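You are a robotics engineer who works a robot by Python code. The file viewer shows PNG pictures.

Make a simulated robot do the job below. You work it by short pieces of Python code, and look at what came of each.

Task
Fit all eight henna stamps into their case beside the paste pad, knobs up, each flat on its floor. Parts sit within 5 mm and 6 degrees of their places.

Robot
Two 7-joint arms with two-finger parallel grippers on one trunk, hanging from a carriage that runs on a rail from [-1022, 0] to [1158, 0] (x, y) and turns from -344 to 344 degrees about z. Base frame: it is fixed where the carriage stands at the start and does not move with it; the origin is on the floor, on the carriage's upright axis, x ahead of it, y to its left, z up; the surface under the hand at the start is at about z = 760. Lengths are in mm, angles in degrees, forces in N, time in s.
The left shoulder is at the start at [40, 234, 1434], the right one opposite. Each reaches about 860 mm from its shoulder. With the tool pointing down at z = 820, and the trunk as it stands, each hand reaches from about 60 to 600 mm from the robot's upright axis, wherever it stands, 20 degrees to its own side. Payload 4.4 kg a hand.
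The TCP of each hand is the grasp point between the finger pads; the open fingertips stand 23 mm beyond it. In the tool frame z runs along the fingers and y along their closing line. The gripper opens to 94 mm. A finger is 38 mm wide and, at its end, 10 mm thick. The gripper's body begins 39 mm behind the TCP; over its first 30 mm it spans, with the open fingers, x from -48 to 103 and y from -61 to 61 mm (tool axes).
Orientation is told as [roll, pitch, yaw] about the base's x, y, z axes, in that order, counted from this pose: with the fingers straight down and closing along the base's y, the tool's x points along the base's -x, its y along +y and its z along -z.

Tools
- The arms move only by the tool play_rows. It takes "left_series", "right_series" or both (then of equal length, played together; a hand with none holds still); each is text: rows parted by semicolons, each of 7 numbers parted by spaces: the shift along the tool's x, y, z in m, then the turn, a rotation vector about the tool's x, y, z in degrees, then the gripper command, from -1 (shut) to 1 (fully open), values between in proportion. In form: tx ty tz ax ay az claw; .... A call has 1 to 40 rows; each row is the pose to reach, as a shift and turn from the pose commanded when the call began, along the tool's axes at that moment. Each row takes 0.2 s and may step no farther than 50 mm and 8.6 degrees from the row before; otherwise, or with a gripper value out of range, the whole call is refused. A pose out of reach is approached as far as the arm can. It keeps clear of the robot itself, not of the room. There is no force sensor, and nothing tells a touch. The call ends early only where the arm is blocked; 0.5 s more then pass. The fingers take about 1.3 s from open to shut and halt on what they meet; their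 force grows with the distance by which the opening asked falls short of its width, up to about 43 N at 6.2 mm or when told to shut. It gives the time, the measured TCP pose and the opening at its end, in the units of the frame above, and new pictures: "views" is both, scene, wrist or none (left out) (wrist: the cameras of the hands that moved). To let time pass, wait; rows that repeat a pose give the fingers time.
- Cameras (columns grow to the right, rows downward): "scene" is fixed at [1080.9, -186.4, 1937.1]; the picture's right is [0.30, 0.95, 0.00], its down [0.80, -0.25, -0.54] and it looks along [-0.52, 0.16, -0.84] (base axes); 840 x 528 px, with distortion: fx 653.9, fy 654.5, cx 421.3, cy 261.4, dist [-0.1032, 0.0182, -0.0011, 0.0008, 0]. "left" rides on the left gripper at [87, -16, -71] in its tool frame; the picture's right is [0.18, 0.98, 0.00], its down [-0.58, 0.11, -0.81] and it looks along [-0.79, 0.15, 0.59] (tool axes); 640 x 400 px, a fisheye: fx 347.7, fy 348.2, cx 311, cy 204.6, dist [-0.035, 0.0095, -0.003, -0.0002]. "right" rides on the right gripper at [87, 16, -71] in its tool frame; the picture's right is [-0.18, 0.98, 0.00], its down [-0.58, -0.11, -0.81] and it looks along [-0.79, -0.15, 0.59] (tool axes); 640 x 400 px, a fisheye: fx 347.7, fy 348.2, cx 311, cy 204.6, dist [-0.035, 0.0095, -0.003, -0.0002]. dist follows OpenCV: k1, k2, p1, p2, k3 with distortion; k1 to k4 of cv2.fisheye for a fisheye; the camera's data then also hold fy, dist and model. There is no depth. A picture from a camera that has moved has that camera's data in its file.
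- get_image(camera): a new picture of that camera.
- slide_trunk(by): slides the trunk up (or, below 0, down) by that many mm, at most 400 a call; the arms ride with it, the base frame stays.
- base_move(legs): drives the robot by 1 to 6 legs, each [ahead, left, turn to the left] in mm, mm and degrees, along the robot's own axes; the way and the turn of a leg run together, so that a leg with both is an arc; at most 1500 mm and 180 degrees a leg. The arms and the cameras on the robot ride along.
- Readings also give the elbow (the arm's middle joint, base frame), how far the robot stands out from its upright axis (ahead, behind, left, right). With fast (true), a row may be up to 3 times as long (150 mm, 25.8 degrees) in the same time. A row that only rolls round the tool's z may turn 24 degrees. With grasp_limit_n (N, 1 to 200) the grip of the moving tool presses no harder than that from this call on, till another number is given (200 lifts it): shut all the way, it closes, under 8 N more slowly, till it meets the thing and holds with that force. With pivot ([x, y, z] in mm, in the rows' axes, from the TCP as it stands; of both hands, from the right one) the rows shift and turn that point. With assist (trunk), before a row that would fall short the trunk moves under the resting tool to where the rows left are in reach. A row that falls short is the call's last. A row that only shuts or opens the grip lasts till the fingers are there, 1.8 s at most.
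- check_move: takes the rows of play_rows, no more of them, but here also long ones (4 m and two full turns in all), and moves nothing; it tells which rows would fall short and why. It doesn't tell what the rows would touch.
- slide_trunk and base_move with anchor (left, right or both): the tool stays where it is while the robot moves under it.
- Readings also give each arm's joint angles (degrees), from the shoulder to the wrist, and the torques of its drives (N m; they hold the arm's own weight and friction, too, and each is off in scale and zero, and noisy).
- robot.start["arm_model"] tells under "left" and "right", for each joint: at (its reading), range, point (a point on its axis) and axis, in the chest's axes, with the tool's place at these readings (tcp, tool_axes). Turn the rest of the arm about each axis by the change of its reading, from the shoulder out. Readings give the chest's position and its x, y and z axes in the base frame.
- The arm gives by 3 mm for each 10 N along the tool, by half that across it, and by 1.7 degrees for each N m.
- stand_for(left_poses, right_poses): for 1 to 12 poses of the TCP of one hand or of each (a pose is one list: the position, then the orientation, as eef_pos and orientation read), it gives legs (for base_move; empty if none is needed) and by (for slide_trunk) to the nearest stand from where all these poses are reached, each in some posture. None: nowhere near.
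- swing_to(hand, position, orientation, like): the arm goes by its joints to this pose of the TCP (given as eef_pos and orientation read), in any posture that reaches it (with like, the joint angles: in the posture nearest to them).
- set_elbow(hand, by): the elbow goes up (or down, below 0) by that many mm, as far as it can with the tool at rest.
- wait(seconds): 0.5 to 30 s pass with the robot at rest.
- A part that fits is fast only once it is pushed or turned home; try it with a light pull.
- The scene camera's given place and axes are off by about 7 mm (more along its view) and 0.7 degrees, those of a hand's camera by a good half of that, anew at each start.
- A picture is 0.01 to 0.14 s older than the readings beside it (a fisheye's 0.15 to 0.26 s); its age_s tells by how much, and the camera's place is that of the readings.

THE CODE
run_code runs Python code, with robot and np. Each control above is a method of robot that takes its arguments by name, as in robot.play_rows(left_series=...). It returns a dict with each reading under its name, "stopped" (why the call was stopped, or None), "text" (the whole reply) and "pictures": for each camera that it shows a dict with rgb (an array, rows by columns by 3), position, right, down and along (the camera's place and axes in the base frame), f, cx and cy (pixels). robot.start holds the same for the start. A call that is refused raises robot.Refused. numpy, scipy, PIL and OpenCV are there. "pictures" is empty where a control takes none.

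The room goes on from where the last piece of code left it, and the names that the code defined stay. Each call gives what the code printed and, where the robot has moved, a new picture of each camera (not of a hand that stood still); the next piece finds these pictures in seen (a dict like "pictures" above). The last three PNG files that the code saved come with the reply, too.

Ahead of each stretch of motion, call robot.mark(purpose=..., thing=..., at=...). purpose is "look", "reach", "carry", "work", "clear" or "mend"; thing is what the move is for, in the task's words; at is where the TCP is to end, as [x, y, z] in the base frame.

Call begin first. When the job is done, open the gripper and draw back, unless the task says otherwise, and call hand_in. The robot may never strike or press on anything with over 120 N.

Request:
begin()

```text
The code runs in /workdir/runs/start0.
time_s: 0.0
left_eef_pos: [469.4, 214.4, 1055.7]
left_orientation: [0.0, 0.0, 0.0]
left_grip_width: 94.3
left_joint angles: [22.3, 23.3, -27.2, 104.0, 32.6, -111.8, 32.8]
left_joint torques: [16.37, 4.58, 4.31, 6.71, -0.11, 0.15, 0.17]
left_elbow: [200.0, 371.0, 1124.4]
right_eef_pos: [430.7, -216.8, 1049.3]
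right_orientation: [0.0, -0.1, 0.0]
right_grip_width: 94.1
right_joint angles: [14.5, 20.5, -21.2, 110.8, 26.7, -115.2, 29.1]
right_joint torques: [12.98, 3.03, 3.19, 6.15, 0.13, -0.1, 0.19]
right_elbow: [157.7, -353.5, 1097.2]
trunk travel left (down, up): [-651.0, 119.0]
robot x, y, heading: [2.0, 0.8, 0.0]
stands out: [523.0, 94.0, 447.0, 429.0]
chest position: [-0.2, 1.2, 1434.9]
chest axes: [[1.0, 0.0, 0.0], [0.0, 1.0, 0.0], [0.0, 0.0, 1.0]]
at 0 s; pictures: scene, right, left
```

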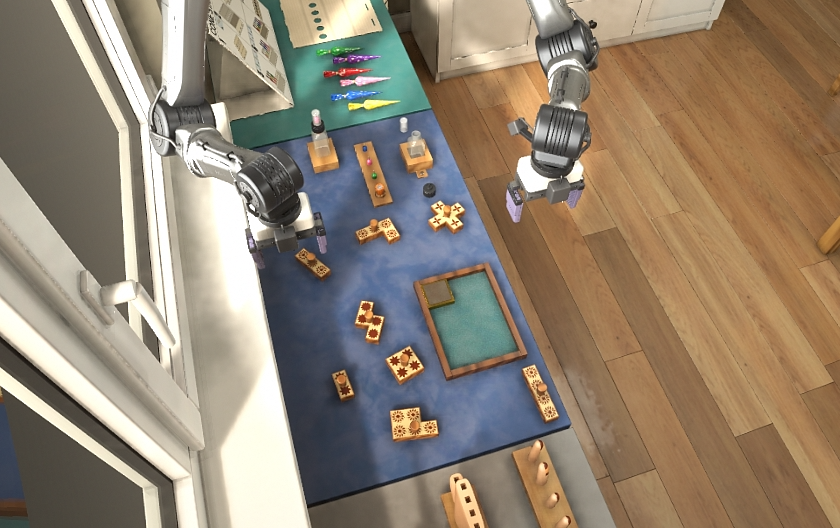

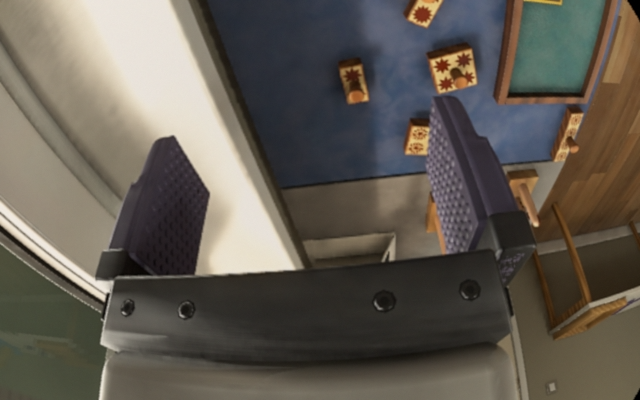

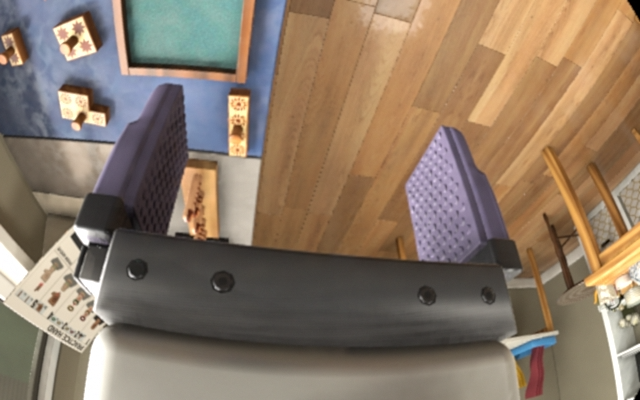

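```python
import cv2, json
from PIL import Image
print(robot.start.keys())
print(robot.start['text'])
for k,v in robot.start['pictures'].items():
    print(k,{a:(b if a!='rgb' else b.shape) for a,b in v.items()})
print(robot.start['arm_model'])
P=robot.start['pictures']
im=P['scene']['rgb']
Image.fromarray(im[170:470,270:590]).resize((1280,1200),Image.LANCZOS).save('s0.png')
Image.fromarray(P['right']['rgb'][0:220,300:640]).resize((1360,880),Image.LANCZOS).save('r0.png')
Image.fromarray(P['left']['rgb'][0:220,0:340]).resize((1360,880),Image.LANCZOS).save('l0.png')
```

```text
dict_keys(['stopped', 'text', 'time_s', 'left_eef_pos', 'left_orientation', 'left_grip_width', 'left_joint angles', 'left_joint torques', 'left_elbow', 'right_eef_pos', 'right_orientation', 'right_grip_width', 'right_joint angles', 'right_joint torques', 'right_elbow', 'trunk travel left (down, up)', 'robot x, y, heading', 'stands out', 'chest position', 'chest axes', 'pictures', 'arm_model'])
time_s: 0.0
left_eef_pos: [469.4, 214.4, 1055.7]
left_orientation: [0.0, 0.0, 0.0]
left_grip_width: 94.3
left_joint angles: [22.3, 23.3, -27.2, 104.0, 32.6, -111.8, 32.8]
left_joint torques: [16.37, 4.58, 4.31, 6.71, -0.11, 0.15, 0.17]
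left_elbow: [200.0, 371.0, 1124.4]
right_eef_pos: [430.7, -216.8, 1049.3]
right_orientation: [0.0, -0.1, 0.0]
right_grip_width: 94.1
right_joint angles: [14.5, 20.5, -21.2, 110.8, 26.7, -115.2, 29.1]
right_joint torques: [12.98, 3.03, 3.19, 6.15, 0.13, -0.1, 0.19]
right_elbow: [157.7, -353.5, 1097.2]
trunk travel left (down, up): [-651.0, 119.0]
robot x, y, heading: [2.0, 0.8, 0.0]
stands out: [523.0, 94.0, 447.0, 429.0]
chest position: [-0.2, 1.2, 1434.9]
chest axes: [[1.0, 0.0, 0.0], [0.0, 1.0, 0.0], [0.0, 0.0, 1.0]]
scene {'position': array([1080.9, -186.4, 1937.1]), 'right': array([0.2969, 0.9549, 0.    ]), 'down': array([ 0.8015, -0.2492, -0.5436]), 'along': array([-0.5191,  0.1614, -0.8394]), 'f': 653.9, 'cx': 421.3, 'cy': 261.4, 'fy': 654.5, 'dist': array([-0.1032,  0.0182, -0.0011,  0.0008,  0.    ]), 'model': 'radial', 'age_s': 0.094, 'rgb': (528, 840, 3)}
right {'position': array([ 344.6, -202.7, 1119. ]), 'right': array([1.839e-01, 9.829e-01, 5.000e-04]), 'down': array([ 0.5823, -0.1094,  0.8056]), 'along': array([ 0.7919, -0.148 , -0.5925]), 'f': 347.7, 'cx': 311.0, 'cy': 204.6, 'fy': 348.2, 'dist': array([-0.035 ,  0.0095, -0.003 , -0.0002]), 'model': 'fisheye', 'age_s': 0.195, 'rgb': (400, 640, 3)}
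left {'position': array([ 382.6,  197.3, 1128.1]), 'right': array([-1.858e-01,  9.825e-01,  6.000e-04]), 'down': array([0.5822, 0.1097, 0.8056]), 'along': array([ 0.7916,  0.1501, -0.5925]), 'f': 347.7, 'cx': 311.0, 'cy': 204.6, 'fy': 348.2, 'dist': array([-0.035 ,  0.0095, -0.003 , -0.0002]), 'model': 'fisheye', 'age_s': 0.184, 'rgb': (400, 640, 3)}
{'left': {'at': [22.34, 23.33, -27.19, 104.02, 32.55, -111.83, 32.83], 'range': [[-66.0, 170.0], [-23.0, 147.0], [-147.0, 147.0], [2.0, 144.0], [-164.0, 164.0], [-115.0, 115.0], [-172.0, 172.0]], 'point': [[40.0, 161.4, 0.0], [40.0, 234.3, 0.0], [79.2, 278.8, -95.4], [198.6, 369.5, -312.7], [297.2, 326.0, -298.5], [470.0, 214.6, -216.3], [469.9, 214.6, -271.3]], 'axis': [[0.0, -1.0, 0.0], [0.9249, 0.0, 0.3801], [-0.3491, -0.396, 0.8493], [-0.2887, -0.8168, -0.4995], [-0.7804, 0.503, -0.3715], [-0.5418, -0.8405, 0.0001], [0.0003, -0.0001, 1.0]], 'slides': [False, False, False, False, False, False, False], 'tcp': [469.9, 214.6, -378.3], 'tool_axes': [[-1.0, -0.0003, 0.0003], [-0.0003, 1.0, 0.0001], [-0.0003, 0.0001, -1.0]]}, 'right': {'at': [14.46, 20.54, -21.18, 110.81, 26.72, -115.15, 29.15], 'range': [[-66.0, 170.0], [-23.0, 147.0], [-147.0, 147.0], [2.0, 144.0], [-164.0, 164.0], [-115.0, 115.0], [-172.0, 172.0]], 'point': [[40.0, -161.4, 0.0], [40.0, -234.4, 0.0], [66.3, -273.8, -101.9], [156.8, -355.2, -336.1], [256.3, -315.8, -317.1], [431.3, -218.2, -223.1], [431.3, -218.2, -278.1]], 'axis': [[0.0, -1.0, 0.0], [-0.9683, 0.0, -0.2496], [0.2338, -0.3509, -0.9068], [0.2681, -0.8732, 0.407], [0.7906, 0.4409, 0.425], [0.487, -0.8734, 0.0], [0.0, 0.0, -1.0]], 'slides': [False, False, False, False, False, False, False], 'tcp': [431.3, -218.2, -385.1], 'tool_axes': [[-1.0, 0.0, 0.0], [0.0, 1.0, 0.0], [0.0, 0.0, -1.0]]}}
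at 0 s; pictures: s0.png, r0.png, l0.png
```

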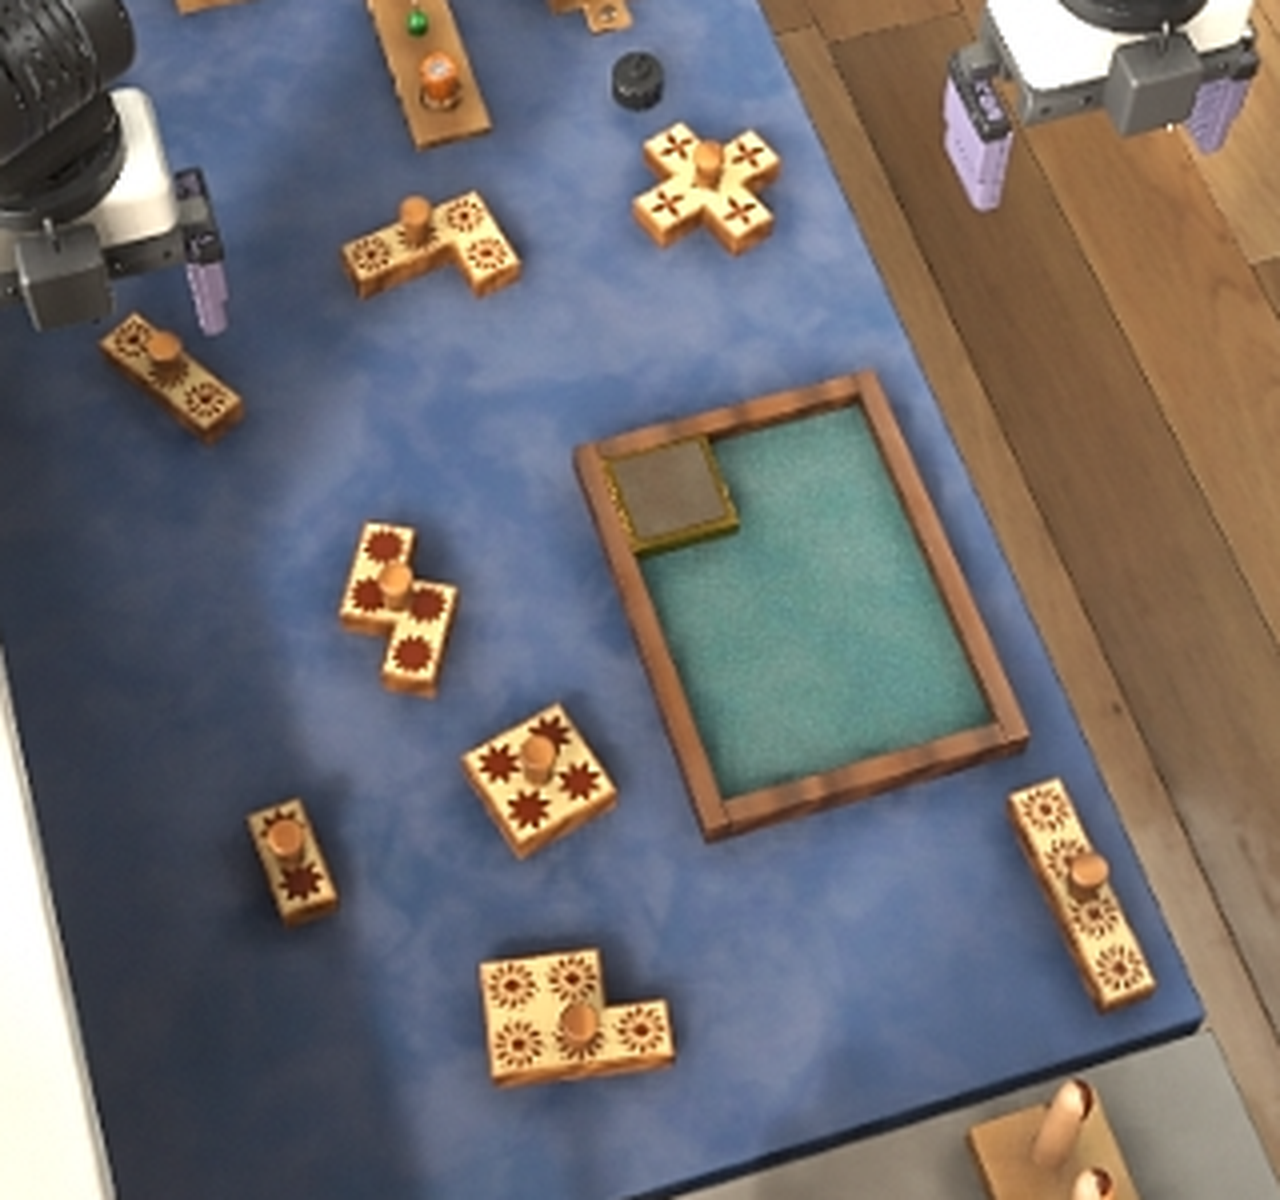

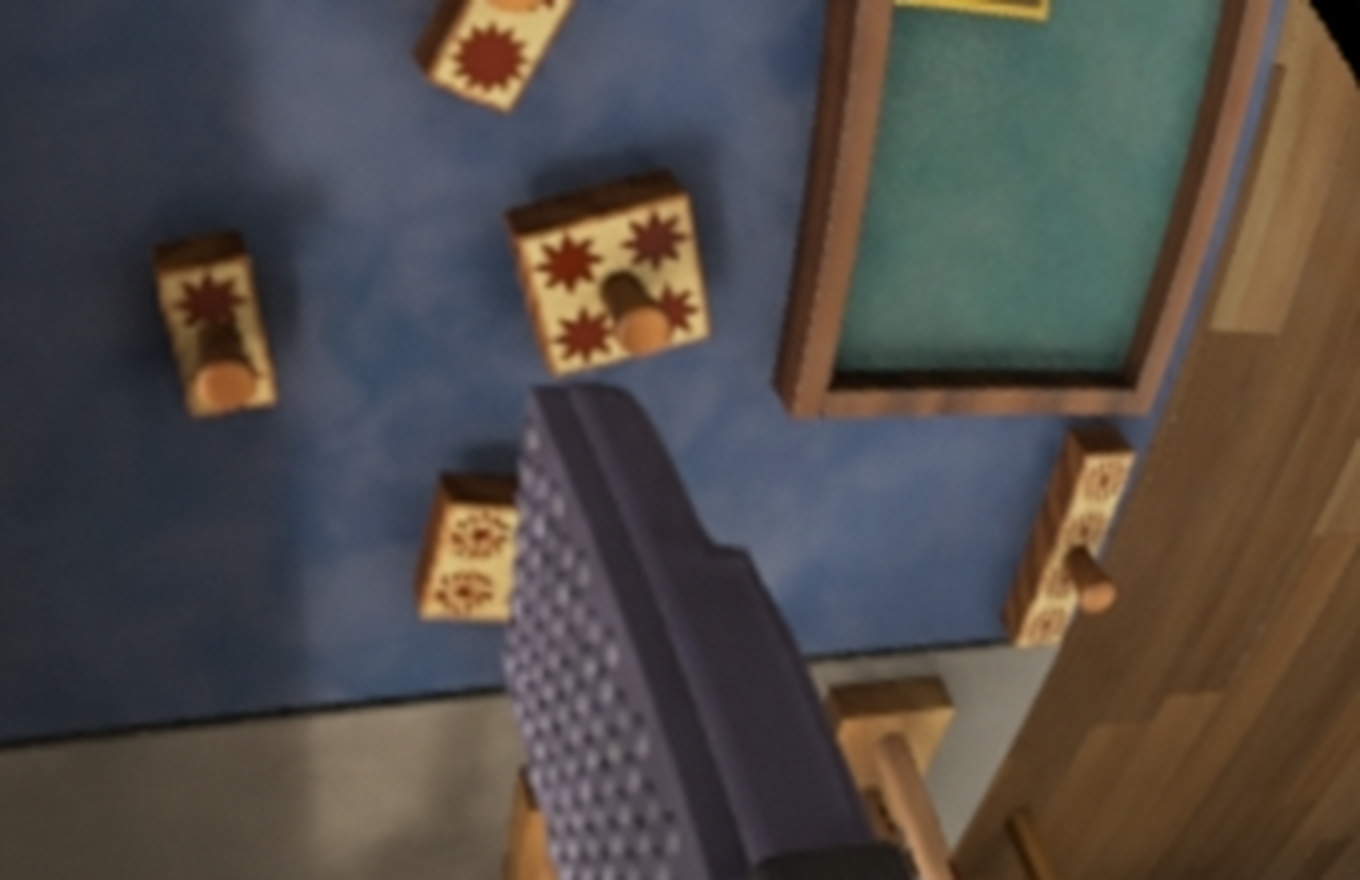

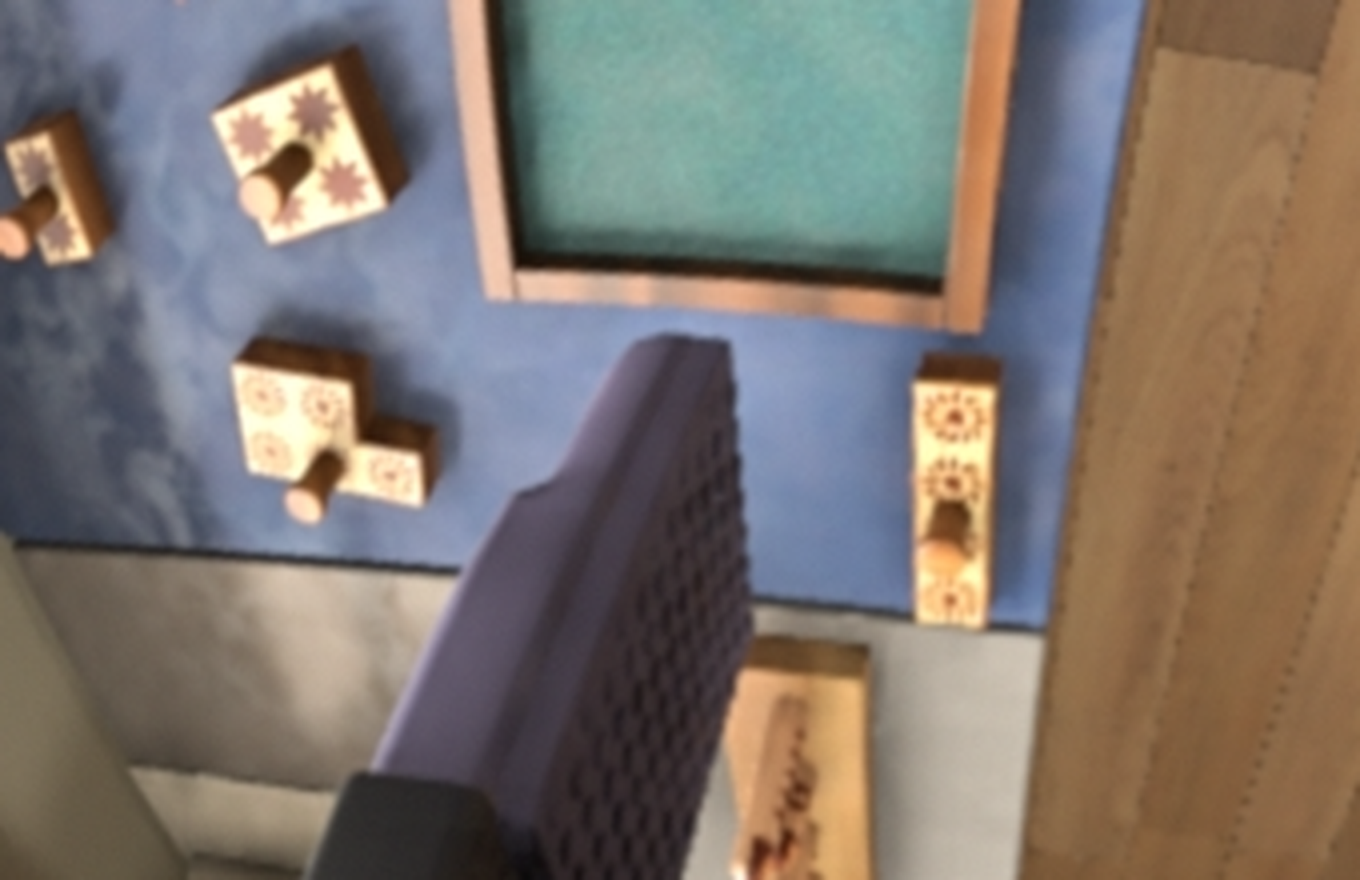

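```python
from scipy.spatial.transform import Rotation as Rot
from scipy.optimize import least_squares
def camR(c): return np.array([c['right'],c['down'],c['along']],float)
def orth(R):
    u,s,vt=np.linalg.svd(R); return u@vt
def proj(c,X):
    X=np.asarray(X,float); sh=X.shape[:-1]; X=X.reshape(-1,3)
    p=(X-c['position'])@camR(c).T
    d=c['dist']
    if c['model']=='fisheye':
        r=np.hypot(p[:,0],p[:,1]); th=np.arctan2(r,p[:,2])
        td=th*(1+d[0]*th**2+d[1]*th**4+d[2]*th**6+d[3]*th**8)
        s=td/np.maximum(r,1e-9); x=p[:,0]*s; y=p[:,1]*s
    else:
        a=p[:,0]/p[:,2]; b=p[:,1]/p[:,2]; r2=a*a+b*b
        k=1+d[0]*r2+d[1]*r2**2+d[4]*r2**3
        x=a*k+2*d[2]*a*b+d[3]*(r2+2*a*a); y=b*k+d[2]*(r2+2*b*b)+2*d[3]*a*b
    return np.stack([c['f']*x+c['cx'],c['fy']*y+c['cy']],-1).reshape(*sh,2)
def ray(c,uv):
    uv=np.asarray(uv,float).reshape(-1,1,2)
    K=np.array([[c['f'],0,c['cx']],[0,c['fy'],c['cy']],[0,0,1]])
    if c['model']=='fisheye':
        x=(uv[:,0,0]-c['cx'])/c['f']; y=(uv[:,0,1]-c['cy'])/c['fy']; td=np.hypot(x,y); th=td.copy(); d=c['dist']
        for i in range(30): th=td/(1+d[0]*th**2+d[1]*th**4+d[2]*th**6+d[3]*th**8)
        s=np.sin(th)/np.maximum(td,1e-9); v=np.stack([x*s,y*s,np.cos(th)],-1)
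    else:
        n=cv2.undistortPoints(uv,K,np.array(c['dist']))[:,0]
        v=np.c_[n,np.ones(len(n))]; v/=np.linalg.norm(v,axis=1)[:,None]
    return v@camR(c)
def onz(c,uv,z):
    v=ray(c,uv); t=(z-c['position'][2])/v[:,2]; return c['position']+v*t[:,None]
def tri(obs):
    A=np.zeros((3,3));b=np.zeros(3);L=[]
    for c,uv in obs:
        v=ray(c,uv)[0]; M=np.eye(3)-np.outer(v,v); A+=M; b+=M@c['position']; L.append((M,c['position']))
    X=np.linalg.solve(A,b); return X,[round(float(np.linalg.norm(M@(X-p))),1) for M,p in L]
def top(c,z,x0,x1,y0,y1,s=2,grid=50):
    # rows: x grows downward; cols: y grows to the right
    xs=np.arange(x0,x1,1/s); ys=np.arange(y0,y1,1/s)
    X=np.stack([*np.meshgrid(xs,ys,indexing='ij'),np.full((len(xs),len(ys)),z)],-1)
    uv=proj(c,X).astype(np.float32)
    o=cv2.remap(c['rgb'],uv[...,0],uv[...,1],cv2.INTER_CUBIC)
    if grid:
        for x in range(int(np.ceil(x0/grid))*grid,int(x1),grid):
            r=int(round((x-x0)*s)); cv2.line(o,(0,r),(10,r),(255,255,0),1); cv2.putText(o,str(x),(12,r+4),0,0.4,(255,255,0))
            for y in range(int(np.ceil(y0/grid))*grid,int(y1),grid):
                cv2.drawMarker(o,(int(round((y-y0)*s)),r),(255,255,0),0,5,1)
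        for y in range(int(np.ceil(y0/grid))*grid,int(y1),grid):
            r=int(round((y-y0)*s)); cv2.putText(o,str(y),(r-12,12),0,0.4,(255,255,0))
    return o
S,Rr,Ll=P['scene'],P['right'],P['left']
s_=lambda x,y:(270+(x+.5)/4-.5,170+(y+.5)/4-.5)
r_=lambda x,y:(300+(x+.5)/4-.5,(y+.5)/4-.5)
l_=lambda x,y:((x+.5)/4-.5,(y+.5)/4-.5)
print('O knob',tri([(S,s_(539,750)),(Rr,r_(644,330)),(Ll,l_(260,196))]))
print('I2 knob',tri([(S,s_(286,836)),(Rr,r_(224,386)),(Ll,l_(12,238))]))
print('I4 knob',tri([(S,s_(1089,868)),(Rr,r_(1096,595)),(Ll,l_(942,553))]))
print('O c',tri([(S,s_(461,761)),(Rr,r_(518,238)),(Ll,l_(212,113))]))
print('O c',tri([(S,s_(617,789)),(Rr,r_(711,336)),(Ll,l_(389,206))]))
print('O c',tri([(S,s_(521,845)),(Rr,r_(555,375)),(Ll,l_(270,245))]))
print('case',tri([(S,s_(704,829)),(Rr,r_(792,417)),(Ll,l_(485,298))]))
print('case',tri([(S,s_(1029,736)),(Rr,r_(1148,412)),(Ll,l_(980,333))]))
Image.fromarray(top(S,780,130,770,-370,170)).save('t0.png')
Image.fromarray(top(Rr,780,350,770,-370,170)).save('t1.png')
Image.fromarray(top(Ll,780,350,770,-370,170)).save('t2.png')
```

```text
O knob (array([572.11565446, -67.35812961, 796.55634936]), [5.2, 3.7, 3.4])
I2 knob (array([ 578.94760461, -192.13861886,  796.3410102 ]), [4.4, 3.9, 2.9])
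I4 knob (array([706.59328768, 159.31049092, 792.94506538]), [6.2, 3.2, 4.6])
O c (array([ 553.94310038, -101.13085619,  770.66587651]), [4.3, 2.6, 4.1])
O c (array([592.32635085, -34.35408275, 772.52165261]), [4.8, 3.4, 3.7])
O c (array([605.45204803, -86.92575978, 772.23665567]), [5.3, 3.0, 3.8])
case (array([625.54856921,  -1.07124226, 775.8177153 ]), [4.5, 2.3, 3.6])
case (array([627.59121285, 164.93983697, 774.6453106 ]), [4.9, 1.8, 3.8])
at 0 s; pictures: t0.png, t1.png, t2.png
```

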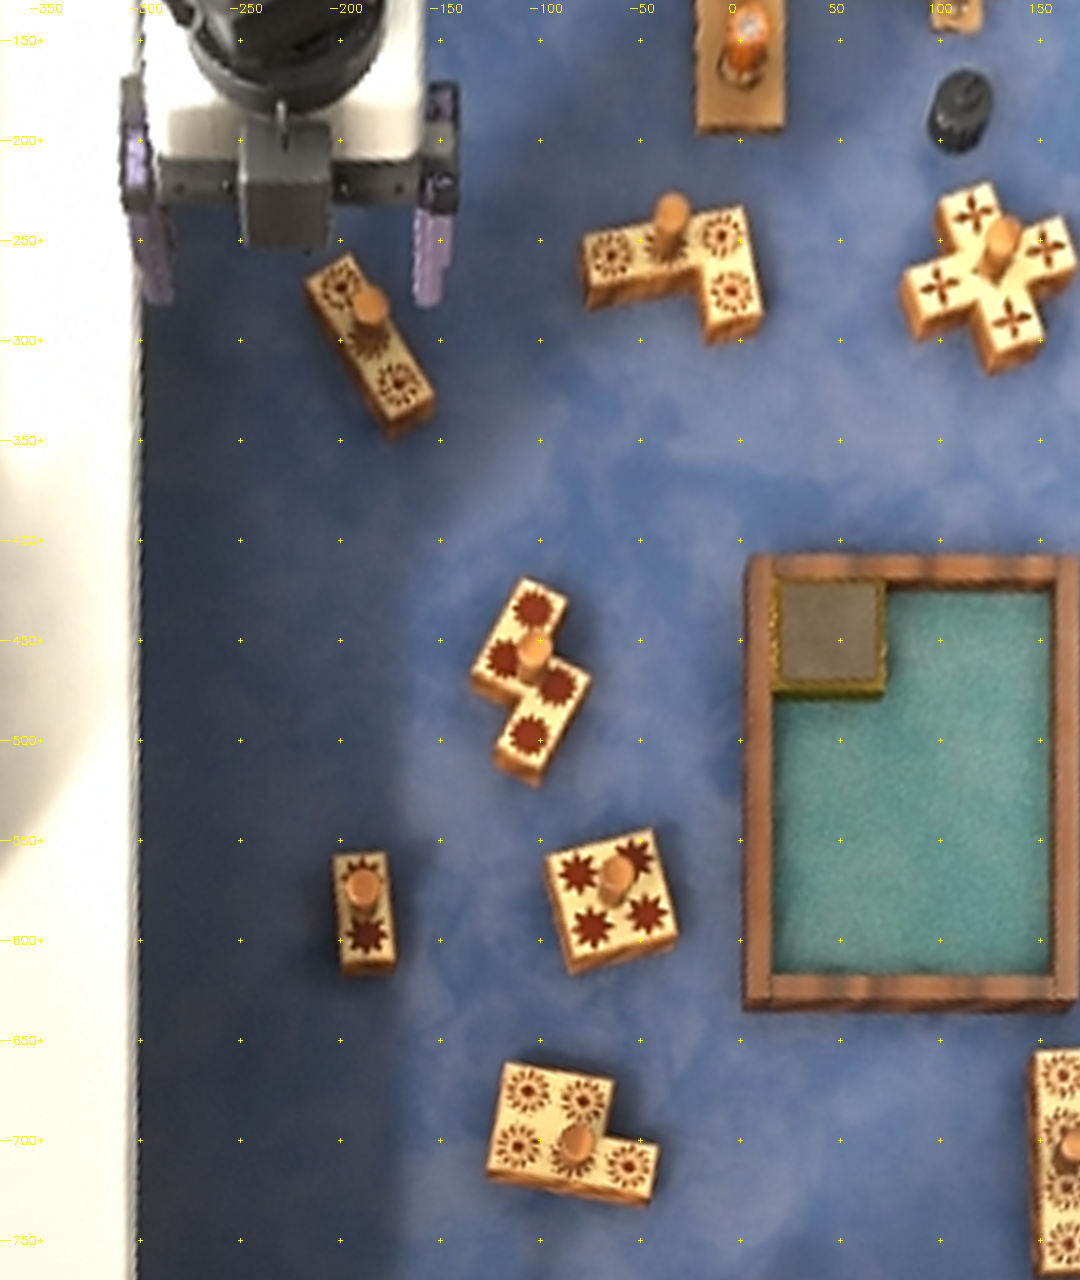

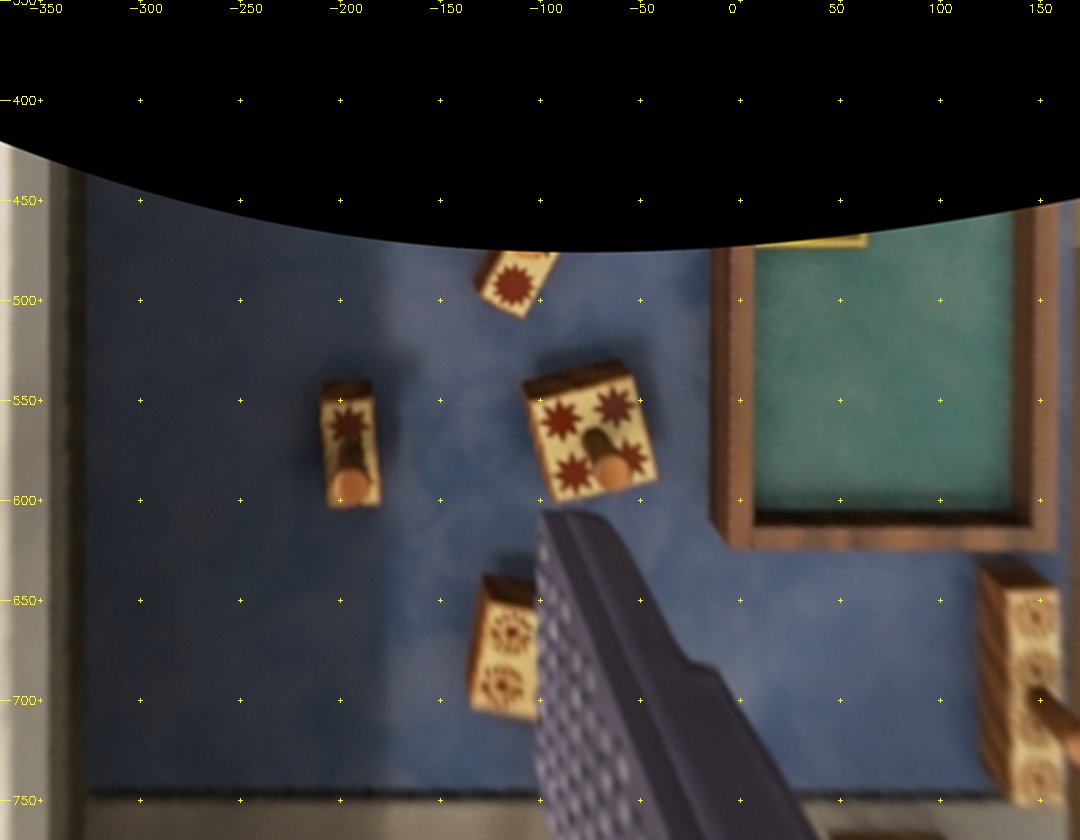

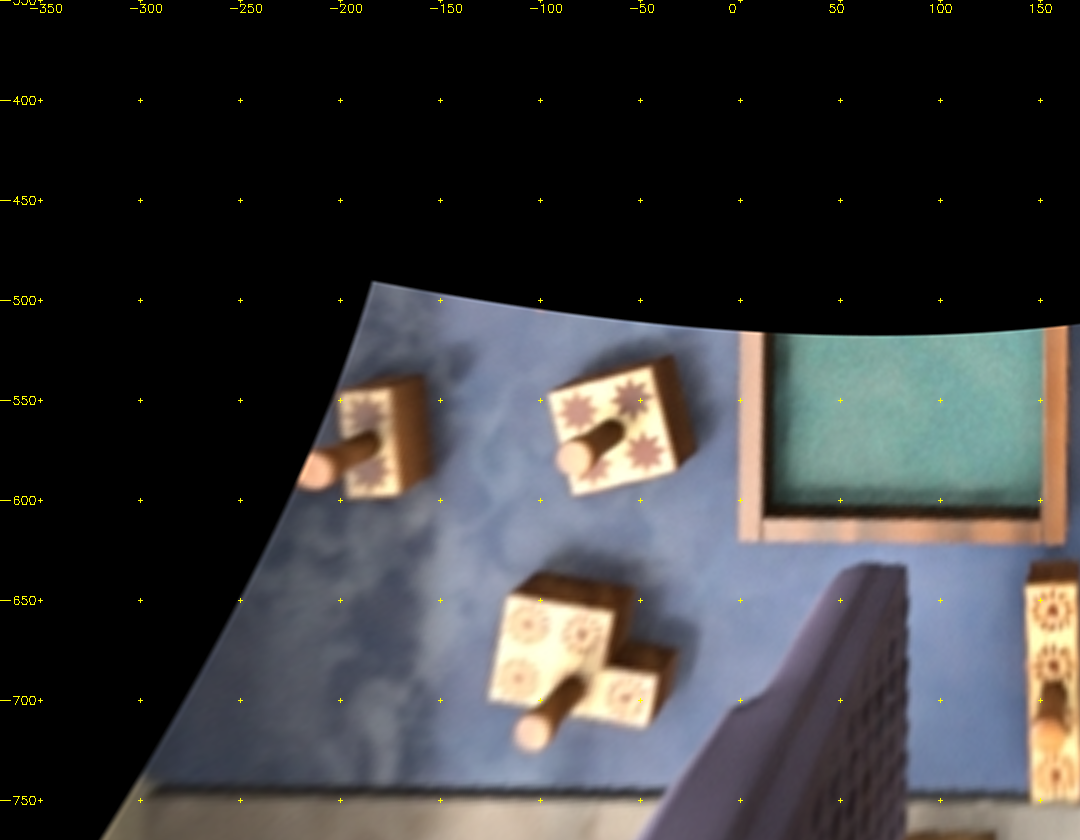

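```python
SH={'X':[(0,1),(1,0),(1,1),(1,2),(2,1)],'L':[(0,0),(0,1),(0,2),(1,2)],'I3':[(0,0),(1,0),(2,0)],'S':[(0,0),(1,0),(1,1),(2,1)],
    'O':[(0,0),(0,1),(1,0),(1,1)],'I2':[(0,0),(1,0)],'P':[(0,0),(0,1),(1,0),(1,1),(1,2)],'I4':[(0,0),(1,0),(2,0),(3,0)]}
KN={'X':(1,1),'L':(0,1),'I3':(1,0),'S':(1,.5),'O':(.5,.5),'I2':(.5,0),'P':(1,1),'I4':(1.5,0)}
def rotk(p,k):
    x,y=p
    for i in range(k): x,y=-y,x
    return (x,y)
PL={}
for n,cs in SH.items():
    seen_=set(); PL[n]=[]
    for k in range(4):
        c=[rotk(p,k) for p in cs]; kn=rotk(KN[n],k)
        mx=min(p[0] for p in c); my=min(p[1] for p in c)
        for dx in range(7):
            for dy in range(5):
                cc=frozenset((p[0]-mx+dx,p[1]-my+dy) for p in c)
                if all(0<=a<7 and 0<=b<5 and not(a<2 and b<2) for a,b in cc) and cc not in seen_:
                    seen_.add(cc); PL[n].append((cc,k,(kn[0]-mx+dx,kn[1]-my+dy)))
sols=[]
def rec(free,left,cur):
    if not left: sols.append(dict(cur)); return
    f=min(free)
    for n in left:
        for cc,k,kn in PL[n]:
            if f in cc and cc<=free:
                cur[n]=(cc,k,kn); rec(free-cc,left-{n},cur); del cur[n]
rec(frozenset((a,b) for a in range(7) for b in range(5) if not(a<2 and b<2)),frozenset(SH),{})
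print(len(sols))
def show(s):
    g=[['##']*5 for i in range(7)]
    for n,(cc,k,kn) in s.items():
        for a,b in cc: g[a][b]=n.ljust(2)
    return [' '.join(r) for r in g]
for i,s in enumerate(sols[:60]):
    ks=np.array([v[2] for v in s.values()]); D=np.linalg.norm(ks[:,None]-ks[None],axis=-1)+np.eye(8)*9
    print(i,{n:v[1] for n,v in s.items()},round(D.min(),2)); print('\n'.join(show(s)))
Image.fromarray(top(S,774,200,500,-240,200,s=3)).save('t0.png')
Image.fromarray(top(S,774,480,790,-240,200,s=3)).save('t1.png')
```

```text
1
0 {'L': 0, 'I3': 0, 'S': 0, 'O': 0, 'X': 0, 'P': 0, 'I2': 0, 'I4': 1} 1.12
## ## L  L  L 
## ## I3 S  L 
O  O  I3 S  S 
O  O  I3 X  S 
P  P  X  X  X 
P  P  P  X  I2
I4 I4 I4 I4 I2
at 0 s; pictures: t0.png, t1.png
```

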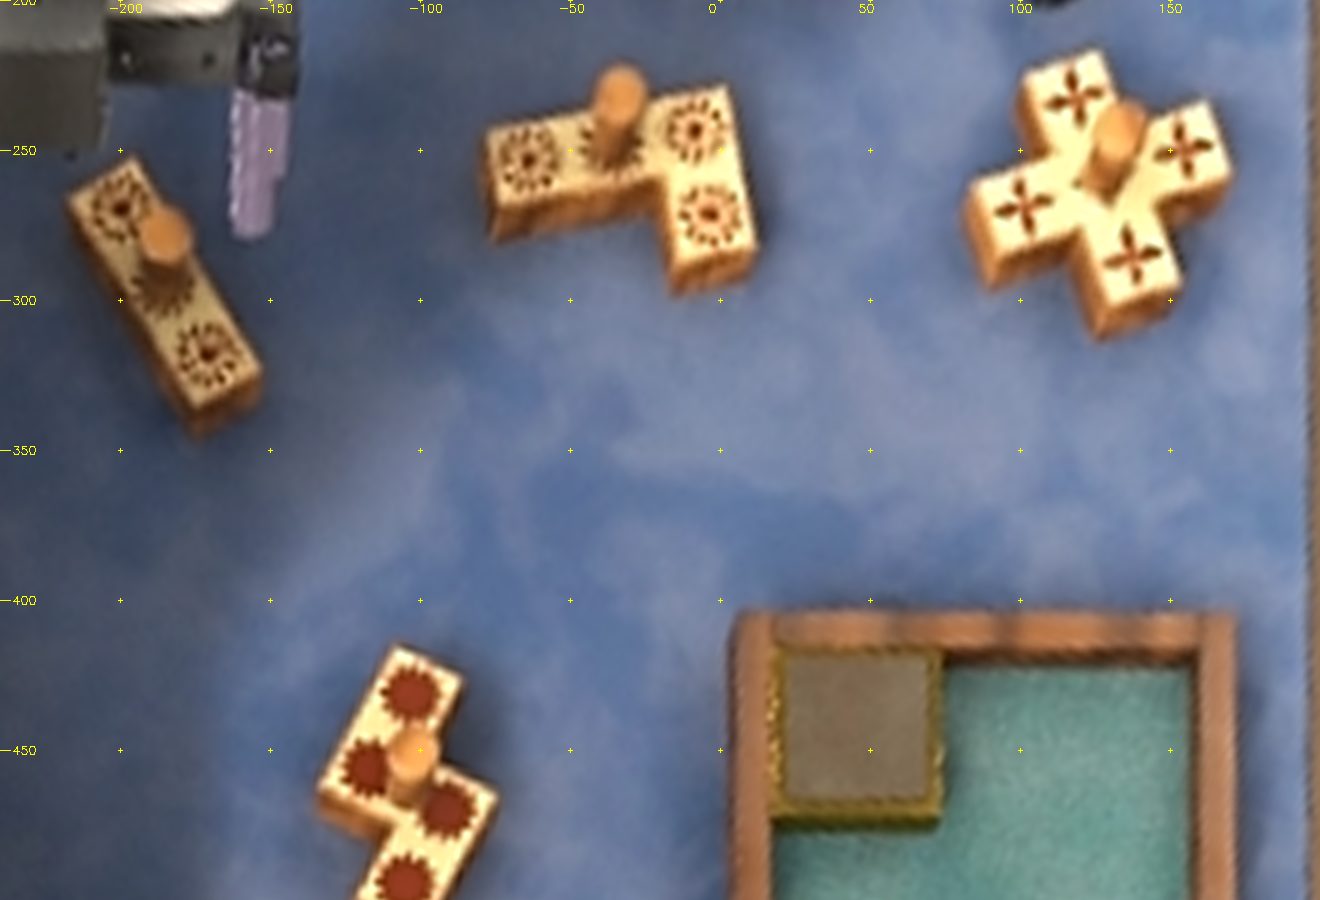

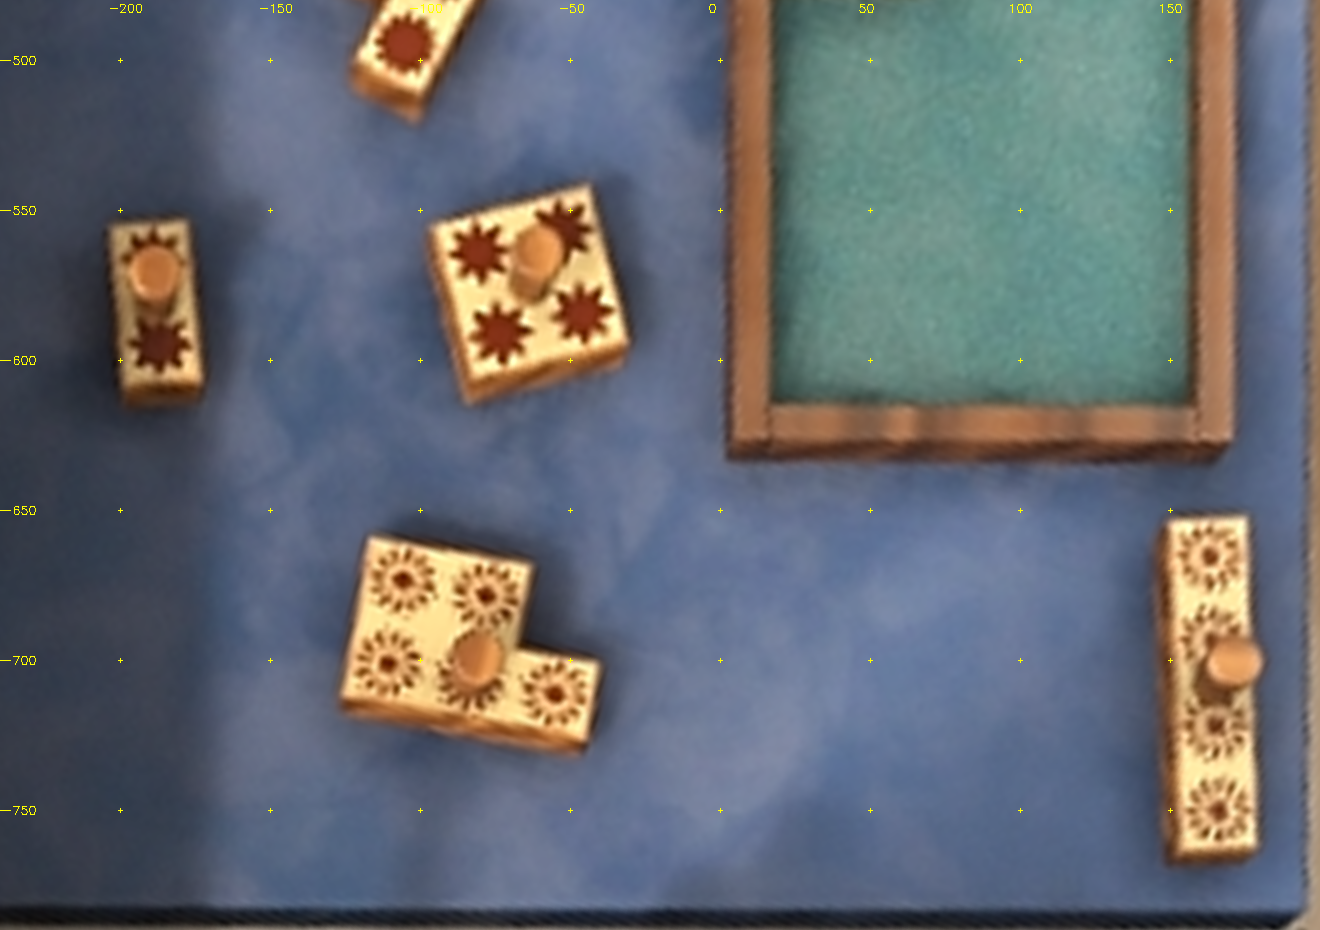

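```python
open('/workdir/runs/start0/fit.py','w').write('''
import numpy as np, cv2
from scipy.spatial.transform import Rotation as Rot
from scipy.ndimage import map_coordinates, gaussian_filter1d
from PIL import Image
def Rz(a):
    a=np.radians(a); c,s=np.cos(a),np.sin(a); return np.array([[c,-s,0],[s,c,0],[0,0,1.]])
def rv(v): return Rot.from_rotvec(np.radians(v)).as_matrix()
R0=np.diag([-1.,1,-1])
def toolR(o): return Rot.from_euler('xyz',o,degrees=True).as_matrix()@R0
def outline(cells):
    E={}
    cs=set(cells)
    for a,b in cells:
        if (a,b-1) not in cs: E[(a-.5,b-.5)]=(a+.5,b-.5)
        if (a+1,b) not in cs: E[(a+.5,b-.5)]=(a+.5,b+.5)
        if (a,b+1) not in cs: E[(a+.5,b+.5)]=(a-.5,b+.5)
        if (a-1,b) not in cs: E[(a-.5,b+.5)]=(a-.5,b-.5)
    p=min(E); V=[p]
    while E[V[-1]]!=p: V.append(E[V[-1]])
    V=np.array(V); d1=V-np.roll(V,1,0); d2=np.roll(V,-1,0)-V
    k=np.abs(d1[:,0]*d2[:,1]-d1[:,1]*d2[:,0])>.1
    V,d1,d2=V[k],d1[k],d2[k]
    N=np.c_[d1[:,1],-d1[:,0]]+np.c_[d2[:,1],-d2[:,0]]
    return V,N
def hitbox(o,D,lo,hi,tmax):
    with np.errstate(divide='ignore',invalid='ignore'):
        t1=(lo-o)/D; t2=(hi-o)/D
    tn=np.minimum(t1,t2).max(1); tf=np.maximum(t1,t2).min(1)
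    return (tn<tf)&(tn<tmax)&(tf>0)
def hitcyl(o,D,r,z0,z1,tmax):
    a=D[:,0]**2+D[:,1]**2+1e-12; b=o[0]*D[:,0]+o[1]*D[:,1]; c=o[0]**2+o[1]**2-r*r
    q=b*b-a*c; s=np.sqrt(np.maximum(q,0)); ta=(-b-s)/a; tb=(-b+s)/a
    t1=(z0-o[2])/D[:,2]; t2=(z1-o[2])/D[:,2]
    tn=np.maximum(ta,np.minimum(t1,t2)); tf=np.minimum(tb,np.maximum(t1,t2))
    return (q>0)&(tn<tf)&(tn<tmax)&(tf>0)
''')
exec(open('/workdir/runs/start0/fit.py').read())
Image.fromarray(Ll['rgb'][0:140,30:150]).resize((960,1120),Image.BICUBIC).save('a.png')
Image.fromarray(Rr['rgb'][0:110,330:490]).resize((1280,880),Image.BICUBIC).save('b.png')
Image.fromarray(S['rgb'][255:390,400:540]).resize((1120,1080),Image.BICUBIC).save('c.png')
for i in range(3):
    r=robot.get_image(camera='right'); c=r['pictures']['right']
    print(r.get('right_eef_pos'),c['position'],c['right'],np.abs(c['rgb'].astype(int)-Rr['rgb']).mean(), r['time_s'] if 'time_s' in r else None)
print(r['text'])
```

```text
None [ 344.6 -202.7 1119. ] [1.839e-01 9.829e-01 5.000e-04] 5.22363671875 None
None [ 344.6 -202.7 1119. ] [1.839e-01 9.829e-01 5.000e-04] 4.49285546875 None
None [ 344.6 -202.7 1119. ] [1.839e-01 9.829e-01 5.000e-04] 4.80766015625 None
taken
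at 0 s; pictures: a.png, b.png, c.png
```

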